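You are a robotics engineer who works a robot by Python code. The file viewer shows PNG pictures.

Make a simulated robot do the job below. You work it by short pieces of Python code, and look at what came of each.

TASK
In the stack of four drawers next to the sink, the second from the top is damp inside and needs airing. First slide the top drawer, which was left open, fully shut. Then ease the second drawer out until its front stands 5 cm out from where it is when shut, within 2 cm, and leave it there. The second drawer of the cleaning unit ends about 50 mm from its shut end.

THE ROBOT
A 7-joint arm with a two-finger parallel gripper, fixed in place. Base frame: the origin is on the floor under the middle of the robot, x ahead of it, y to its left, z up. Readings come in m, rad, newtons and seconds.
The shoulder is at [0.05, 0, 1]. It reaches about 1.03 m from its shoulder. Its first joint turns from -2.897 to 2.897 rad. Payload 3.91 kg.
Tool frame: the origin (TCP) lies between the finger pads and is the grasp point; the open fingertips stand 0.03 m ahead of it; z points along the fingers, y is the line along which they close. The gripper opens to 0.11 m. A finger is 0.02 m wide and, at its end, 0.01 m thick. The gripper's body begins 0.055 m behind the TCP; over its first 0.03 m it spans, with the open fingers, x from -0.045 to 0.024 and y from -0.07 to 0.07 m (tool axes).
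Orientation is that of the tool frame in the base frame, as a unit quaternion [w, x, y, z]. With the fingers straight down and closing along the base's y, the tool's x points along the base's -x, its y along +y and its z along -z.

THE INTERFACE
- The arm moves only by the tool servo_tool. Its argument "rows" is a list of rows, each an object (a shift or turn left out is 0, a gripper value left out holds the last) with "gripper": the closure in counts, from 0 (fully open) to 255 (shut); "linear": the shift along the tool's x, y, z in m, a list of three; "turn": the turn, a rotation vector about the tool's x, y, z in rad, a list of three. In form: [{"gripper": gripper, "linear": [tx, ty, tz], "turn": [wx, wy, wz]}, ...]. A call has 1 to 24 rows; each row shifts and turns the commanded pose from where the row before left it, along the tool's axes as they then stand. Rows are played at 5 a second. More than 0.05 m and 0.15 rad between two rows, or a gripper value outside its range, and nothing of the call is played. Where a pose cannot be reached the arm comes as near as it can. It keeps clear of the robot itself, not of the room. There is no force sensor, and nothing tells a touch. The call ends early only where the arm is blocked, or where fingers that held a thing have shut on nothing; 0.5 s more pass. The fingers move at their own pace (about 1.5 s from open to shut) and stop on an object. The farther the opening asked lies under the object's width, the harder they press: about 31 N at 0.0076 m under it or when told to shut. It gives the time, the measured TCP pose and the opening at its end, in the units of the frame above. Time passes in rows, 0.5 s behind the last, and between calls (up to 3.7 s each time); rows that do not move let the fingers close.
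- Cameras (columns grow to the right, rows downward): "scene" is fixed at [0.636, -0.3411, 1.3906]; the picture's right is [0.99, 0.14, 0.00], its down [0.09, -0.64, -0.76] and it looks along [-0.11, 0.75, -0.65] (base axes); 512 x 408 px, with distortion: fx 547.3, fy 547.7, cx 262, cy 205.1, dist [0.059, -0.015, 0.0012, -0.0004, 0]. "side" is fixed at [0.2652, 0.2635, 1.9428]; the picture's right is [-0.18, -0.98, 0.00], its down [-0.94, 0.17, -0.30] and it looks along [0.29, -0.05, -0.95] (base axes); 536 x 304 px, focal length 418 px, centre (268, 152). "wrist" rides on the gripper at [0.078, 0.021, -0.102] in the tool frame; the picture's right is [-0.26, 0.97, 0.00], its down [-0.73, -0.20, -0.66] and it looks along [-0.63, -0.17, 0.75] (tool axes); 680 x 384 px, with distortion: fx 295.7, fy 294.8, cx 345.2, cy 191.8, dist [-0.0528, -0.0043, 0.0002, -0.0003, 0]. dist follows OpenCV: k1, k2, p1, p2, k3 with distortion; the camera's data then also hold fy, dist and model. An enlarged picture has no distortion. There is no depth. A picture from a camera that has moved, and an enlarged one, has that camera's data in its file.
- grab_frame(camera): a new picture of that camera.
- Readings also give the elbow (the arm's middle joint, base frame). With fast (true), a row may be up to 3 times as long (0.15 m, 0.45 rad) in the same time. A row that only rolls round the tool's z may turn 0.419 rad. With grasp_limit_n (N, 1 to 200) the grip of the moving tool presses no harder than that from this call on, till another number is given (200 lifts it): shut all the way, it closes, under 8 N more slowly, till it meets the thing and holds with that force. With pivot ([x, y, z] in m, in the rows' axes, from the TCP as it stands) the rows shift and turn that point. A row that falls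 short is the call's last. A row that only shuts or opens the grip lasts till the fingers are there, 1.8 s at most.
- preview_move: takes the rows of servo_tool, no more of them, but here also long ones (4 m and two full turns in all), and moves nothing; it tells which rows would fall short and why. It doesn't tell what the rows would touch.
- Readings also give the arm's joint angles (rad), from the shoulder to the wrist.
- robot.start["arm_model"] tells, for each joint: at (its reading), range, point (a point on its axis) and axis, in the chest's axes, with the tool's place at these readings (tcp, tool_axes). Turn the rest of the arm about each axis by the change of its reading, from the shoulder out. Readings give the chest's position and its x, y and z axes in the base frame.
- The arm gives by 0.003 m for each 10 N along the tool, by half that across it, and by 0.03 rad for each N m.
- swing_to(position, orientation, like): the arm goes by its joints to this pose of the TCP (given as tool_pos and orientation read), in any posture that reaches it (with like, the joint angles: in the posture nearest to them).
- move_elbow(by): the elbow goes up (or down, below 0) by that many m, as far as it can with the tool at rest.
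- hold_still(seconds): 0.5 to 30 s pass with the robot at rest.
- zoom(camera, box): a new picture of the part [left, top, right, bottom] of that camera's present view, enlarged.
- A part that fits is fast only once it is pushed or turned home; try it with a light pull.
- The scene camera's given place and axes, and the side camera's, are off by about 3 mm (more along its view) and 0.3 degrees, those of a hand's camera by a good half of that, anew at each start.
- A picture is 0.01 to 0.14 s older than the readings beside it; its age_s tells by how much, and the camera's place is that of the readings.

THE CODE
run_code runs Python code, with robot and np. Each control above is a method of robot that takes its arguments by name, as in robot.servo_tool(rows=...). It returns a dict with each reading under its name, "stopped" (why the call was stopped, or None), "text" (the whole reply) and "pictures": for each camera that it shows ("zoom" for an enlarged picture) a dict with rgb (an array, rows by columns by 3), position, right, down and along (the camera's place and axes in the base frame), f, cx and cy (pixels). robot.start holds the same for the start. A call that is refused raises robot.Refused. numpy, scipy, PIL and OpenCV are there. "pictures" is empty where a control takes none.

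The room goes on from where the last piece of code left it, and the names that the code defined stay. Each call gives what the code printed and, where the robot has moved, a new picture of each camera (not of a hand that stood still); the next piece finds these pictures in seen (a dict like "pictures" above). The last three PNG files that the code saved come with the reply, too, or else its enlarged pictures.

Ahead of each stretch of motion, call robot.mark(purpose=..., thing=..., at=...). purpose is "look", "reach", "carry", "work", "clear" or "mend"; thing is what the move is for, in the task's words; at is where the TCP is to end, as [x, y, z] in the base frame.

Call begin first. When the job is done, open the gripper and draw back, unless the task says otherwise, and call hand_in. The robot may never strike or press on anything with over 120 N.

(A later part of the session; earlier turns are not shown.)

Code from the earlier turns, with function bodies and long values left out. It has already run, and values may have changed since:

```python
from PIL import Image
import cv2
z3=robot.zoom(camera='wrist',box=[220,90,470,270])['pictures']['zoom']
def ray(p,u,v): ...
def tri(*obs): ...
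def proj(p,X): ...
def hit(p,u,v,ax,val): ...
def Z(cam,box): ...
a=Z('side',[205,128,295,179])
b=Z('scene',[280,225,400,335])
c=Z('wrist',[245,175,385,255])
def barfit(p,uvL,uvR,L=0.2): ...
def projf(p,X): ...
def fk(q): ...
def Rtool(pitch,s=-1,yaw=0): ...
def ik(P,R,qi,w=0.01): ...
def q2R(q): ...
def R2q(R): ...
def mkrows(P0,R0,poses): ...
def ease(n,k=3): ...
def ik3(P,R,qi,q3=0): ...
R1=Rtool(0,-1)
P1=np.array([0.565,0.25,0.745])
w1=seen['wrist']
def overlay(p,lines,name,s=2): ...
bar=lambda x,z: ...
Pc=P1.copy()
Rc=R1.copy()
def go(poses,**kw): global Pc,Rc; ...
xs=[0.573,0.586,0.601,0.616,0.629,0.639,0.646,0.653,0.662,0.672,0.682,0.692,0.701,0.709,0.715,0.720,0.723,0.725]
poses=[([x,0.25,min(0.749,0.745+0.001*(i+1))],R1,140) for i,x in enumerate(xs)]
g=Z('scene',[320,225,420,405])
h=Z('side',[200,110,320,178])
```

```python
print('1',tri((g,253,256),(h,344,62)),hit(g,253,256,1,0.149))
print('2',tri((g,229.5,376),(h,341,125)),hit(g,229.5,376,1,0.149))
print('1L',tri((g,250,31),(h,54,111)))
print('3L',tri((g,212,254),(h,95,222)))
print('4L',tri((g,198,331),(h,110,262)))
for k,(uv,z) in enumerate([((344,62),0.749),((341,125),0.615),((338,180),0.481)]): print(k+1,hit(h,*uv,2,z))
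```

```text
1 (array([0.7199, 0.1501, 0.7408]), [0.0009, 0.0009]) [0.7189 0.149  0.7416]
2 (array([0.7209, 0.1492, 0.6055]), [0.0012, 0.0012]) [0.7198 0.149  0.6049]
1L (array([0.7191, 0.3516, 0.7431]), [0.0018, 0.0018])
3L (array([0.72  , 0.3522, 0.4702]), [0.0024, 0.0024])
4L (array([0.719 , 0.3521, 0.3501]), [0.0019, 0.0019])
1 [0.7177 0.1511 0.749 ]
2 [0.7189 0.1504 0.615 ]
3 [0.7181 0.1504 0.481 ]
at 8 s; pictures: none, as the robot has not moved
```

```python
robot.mark(purpose='work',thing='top drawer',at=[0.729,0.25,0.749])
r=go([([0.727,0.25,0.749],R1,None),([0.729,0.25,0.749],R1,None)])
g2=Z('scene',[320,225,420,405]);h2=Z('side',[200,110,320,178])
```

```text
time: 8.5
tool_pos: [0.7261, 0.2499, 0.7483]
orientation: [-0.5, 0.5, -0.5, 0.5]
gripper_width: 0.0495
joint angles: [-0.565, 1.171, -0.093, 1.738, -2.597, 1.328, 1.522]
elbow: [0.3932, 0.2093, 1.1275]
joints allow a turn about the tool's z of: [1.745, -5.061]
chest position: [0.0002, 0.0004, 0.9989]
chest axes: [[1.0, -0.0004, 0.0002], [0.0004, 1.0, 0.0], [-0.0002, 0.0, 1.0]] 
stopped None cmd [0.729 0.25  0.749]
at 8 s; pictures: scene, wrist, side, 026_zoom.png, 027_zoom.png
```

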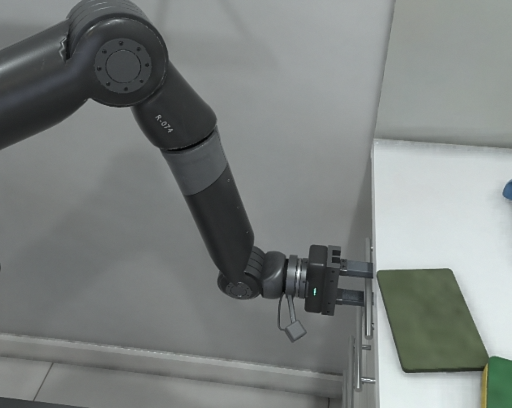

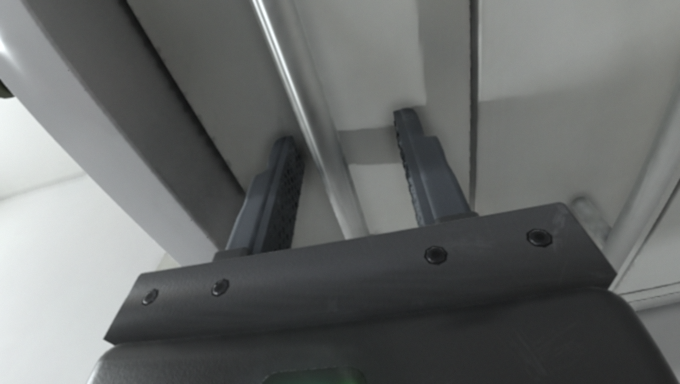

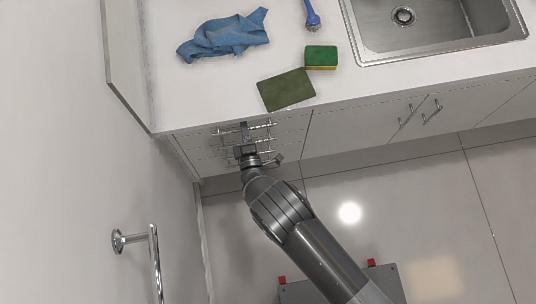

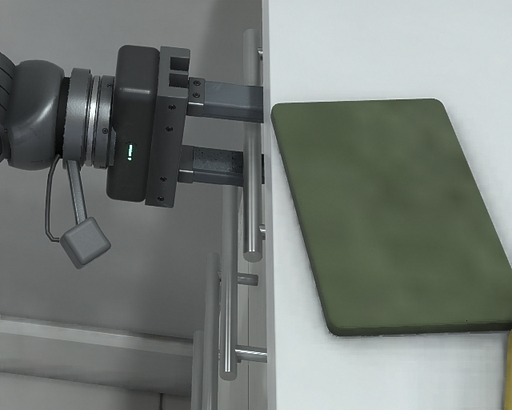

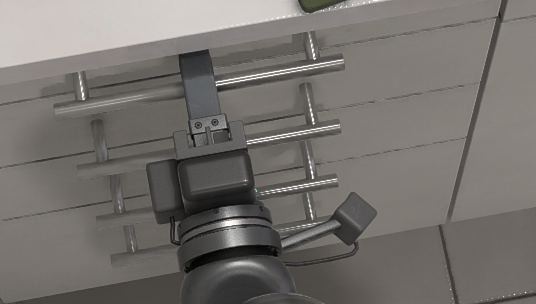

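```python
w3=seen['wrist'];print(hit(w3,287,30,0,0.718),hit(w3,345,200,0,0.718),hit(w3,650,190,0,0.718))
path=[(0.721,0.749),(0.707,0.749),(0.690,0.748),(0.675,0.744),(0.666,0.730),(0.663,0.707),(0.662,0.681),(0.663,0.655),(0.666,0.633),(0.675,0.619),(0.689,0.615),(0.702,0.614),(0.712,0.614),(0.718,0.614)]
robot.mark(purpose='reach',thing='second drawer handle',at=[0.718,0.25,0.614])
r=go([([x,0.25,z],R1,None) for x,z in path])
```

```text
[0.718  0.1856 0.7488] [0.718  0.2547 0.7498] [0.718  0.2846 0.6147]
time: 11.7
tool_pos: [0.7184, 0.2503, 0.6141]
orientation: [-0.5, 0.499, -0.5, 0.501]
gripper_width: 0.0498
joint angles: [-0.567, 1.475, -0.086, 1.506, -2.574, 1.391, 1.553]
elbow: [0.4077, 0.2225, 1.0015]
joints allow a turn about the tool's z of: [1.745, -5.236]
chest position: [0.0004, 0.0004, 0.9989]
chest axes: [[1.0, -0.0004, -0.0001], [0.0004, 1.0, -0.0001], [0.0001, 0.0001, 1.0]] 
stopped None cmd [0.718 0.25  0.614]
at 12 s; pictures: scene, wrist, side
```

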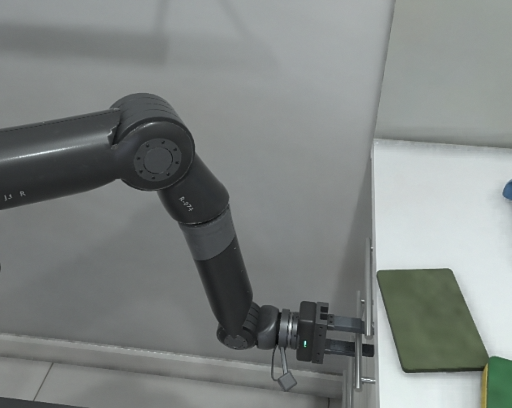

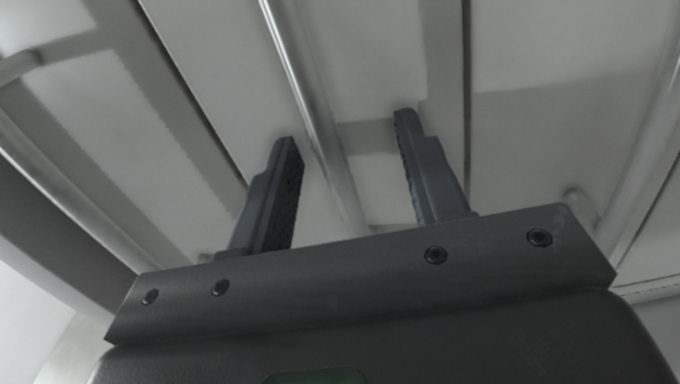

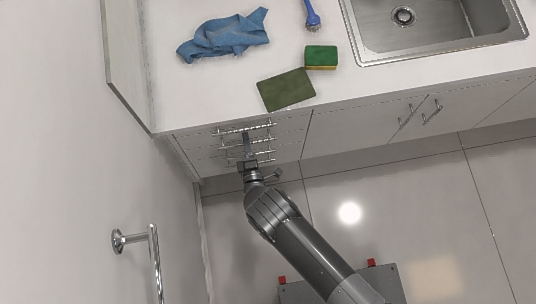

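```python
w4=seen['wrist'];hh=[hit(w4,289,30,0,0.718),hit(w4,346,200,0,0.718)];print(hh)
if abs(hh[1][2]-0.614)<0.003:
    robot.mark(purpose='reach',thing='second drawer handle',at=[0.718,0.25,0.614])
    r=robot.servo_tool(rows=[{'gripper':255}]);print(r['text'],r['stopped'])
```

```text
[array([0.718 , 0.1883, 0.6162]), array([0.718 , 0.263 , 0.6174])]
at 12 s; pictures: none, as the robot has not moved
```

```python
robot.mark(purpose='reach',thing='second drawer handle',at=[0.718,0.25,0.616])
r=go([([0.718,0.25,0.616],R1,255)]*4)
w5=robot.grab_frame(camera='wrist')['pictures']['wrist']
```

```text
time: 12.7
tool_pos: [0.7184, 0.2516, 0.6175]
orientation: [-0.501, 0.499, -0.499, 0.501]
gripper_width: 0.0118
joint angles: [-0.567, 1.468, -0.086, 1.511, -2.574, 1.393, 1.555]
elbow: [0.4071, 0.2239, 1.002]
joints allow a turn about the tool's z of: [1.745, -5.236]
chest position: [0.0003, 0.0003, 0.9989]
chest axes: [[1.0, -0.0004, 0.0], [0.0004, 1.0, 0.0], [0.0, 0.0, 1.0]] 
stopped None cmd [0.718 0.25  0.616]
at 13 s; pictures: scene, wrist, side
```

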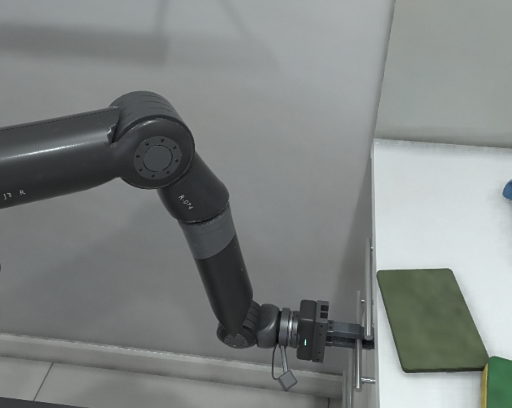

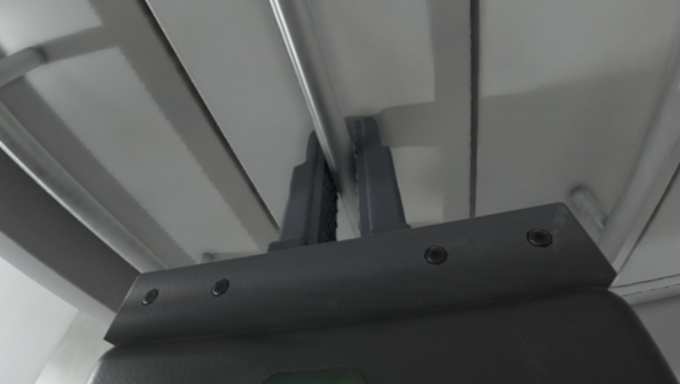

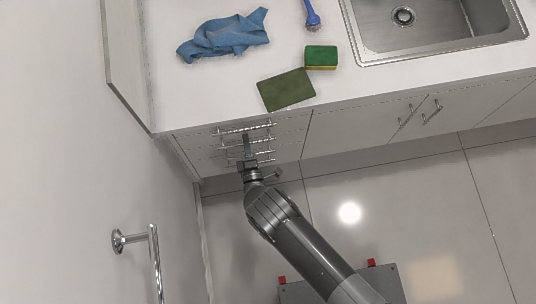

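```python
robot.mark(purpose='work',thing='second drawer',at=[0.668,0.25,0.6165])
r=go([([0.718-0.05*t,0.25,0.6165],R1,None) for t in ease(11,2)])
g3=Z('scene',[320,225,420,405]);h3=Z('side',[200,110,320,178])
print(proj(g3,[0.6698,0.149,0.6049]),proj(h3,[0.6689,0.1504,0.615]))
```

```text
time: 15.4
tool_pos: [0.6693, 0.2508, 0.6172]
orientation: [-0.501, 0.499, -0.499, 0.501]
gripper_width: 0.0118
joint angles: [-0.602, 1.445, -0.063, 1.641, -2.546, 1.494, 1.592]
elbow: [0.3999, 0.2369, 1.0125]
joints allow a turn about the tool's z of: [1.745, -5.236]
chest position: [0.0004, 0.0004, 0.9989]
chest axes: [[1.0, -0.0004, -0.0001], [0.0004, 1.0, -0.0001], [0.0001, 0.0001, 1.0]] 
stopped None cmd [0.668  0.25   0.6165]
[157.  366.8] [353.7 187.3]
at 15 s; pictures: scene, wrist, side, 035_zoom.png, 036_zoom.png
```

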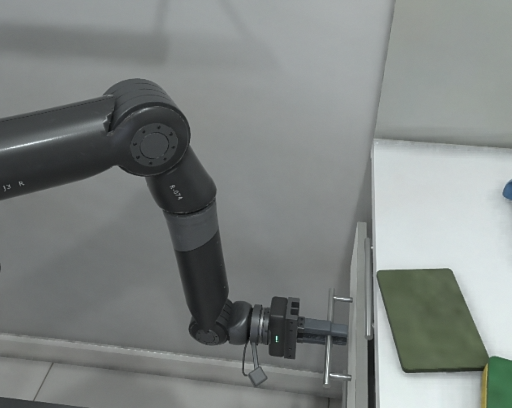

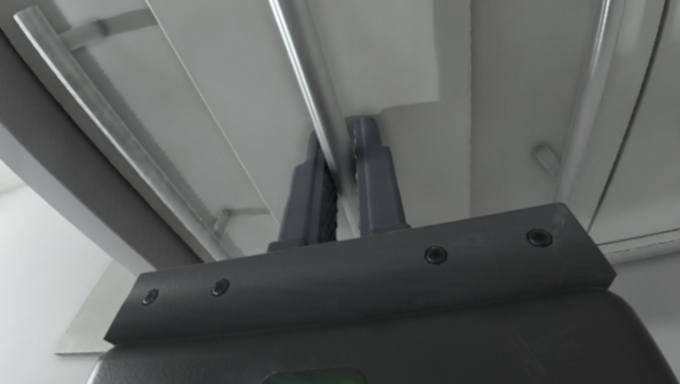

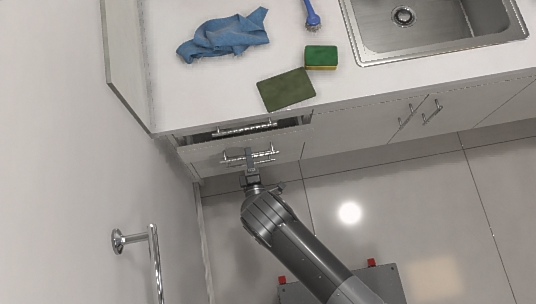

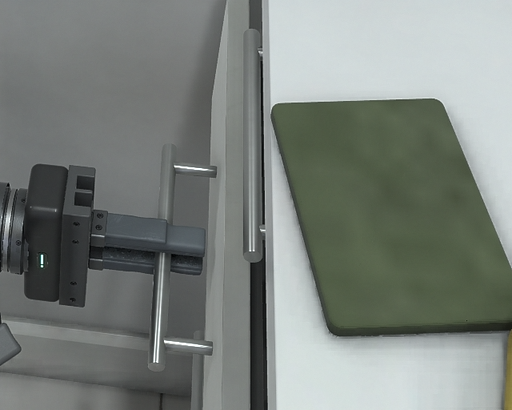

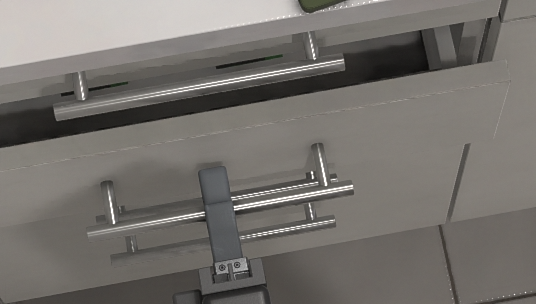

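```python
robot.mark(purpose='clear',thing='second drawer',at=[0.558,0.25,0.6165])
r=robot.servo_tool(rows=[{'gripper':130}]);print(r['gripper_width'],r['stopped'])
if r['gripper_width']>0.03:
    r=go([([0.668-0.11*t,0.25,0.6165],R1,0) for t in ease(7,2)])
g4=Z('scene',[320,225,420,405]);h4=Z('side',[200,110,320,178])
```

```text
0.0542 None
time: 18.4
tool_pos: [0.5599, 0.2503, 0.6152]
orientation: [-0.499, 0.501, -0.5, 0.5]
gripper_width: 0.1101
joint angles: [-0.721, 1.436, -0.031, 1.876, -2.423, 1.677, 1.705]
elbow: [0.3654, 0.2774, 1.0154]
joints allow a turn about the tool's z of: [1.745, -5.236]
chest position: [0.0004, 0.0004, 0.9989]
chest axes: [[1.0, -0.0004, -0.0001], [0.0004, 1.0, -0.0001], [0.0001, 0.0001, 1.0]] 
stopped None cmd [0.558  0.25   0.6165]
at 18 s; pictures: scene, wrist, side, 040_zoom.png, 041_zoom.png
```

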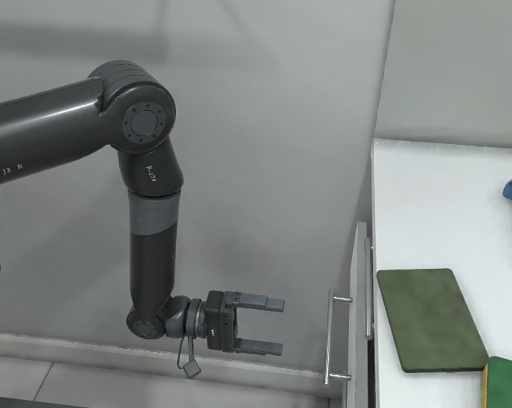

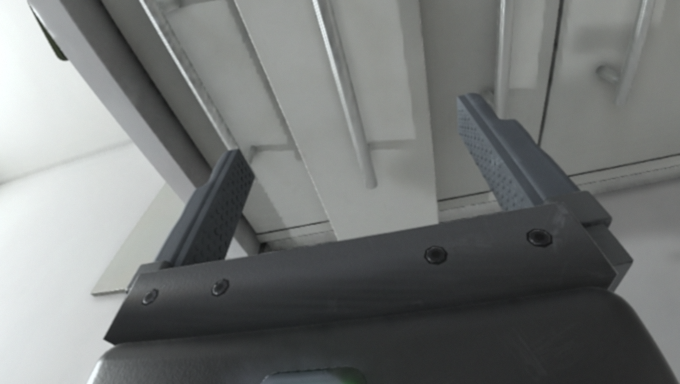

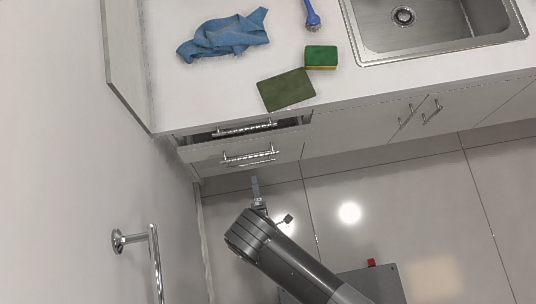

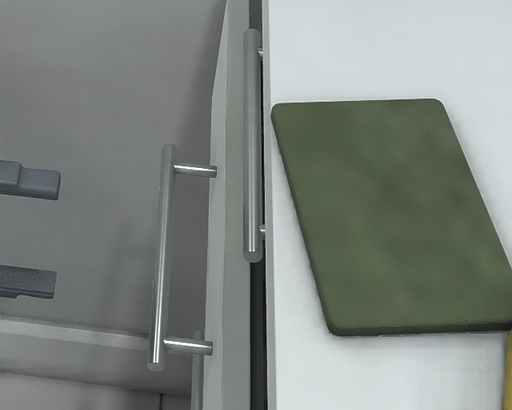

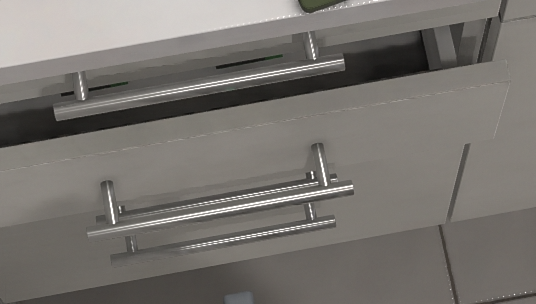

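```python
A=tri((g,229.5,376),(h,341,125))[0];B=tri((g4,156,367),(h4,353.5,187.5))[0];print('second out by',A-B)
print('top',tri((g4,253,256),(h4,344,62)))
k1=Z('side',[205,108,295,159]);k2=Z('wrist',[150,0,400,250])
```

```text
second out by [ 0.0505 -0.0001  0.0004]
top (array([0.7199, 0.1501, 0.7408]), [0.0009, 0.0009])
at 18 s; pictures: 043_zoom.png, 044_zoom.png
```

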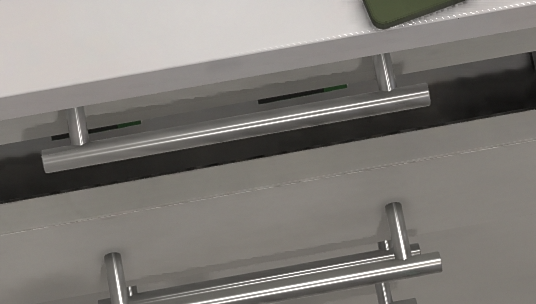

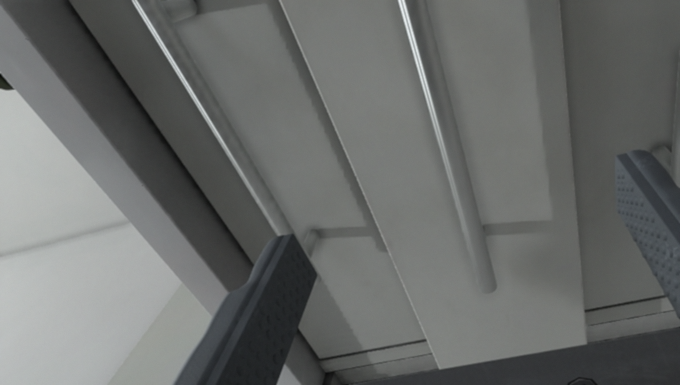

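Request:
hand_in()

```text
Handed in.
```

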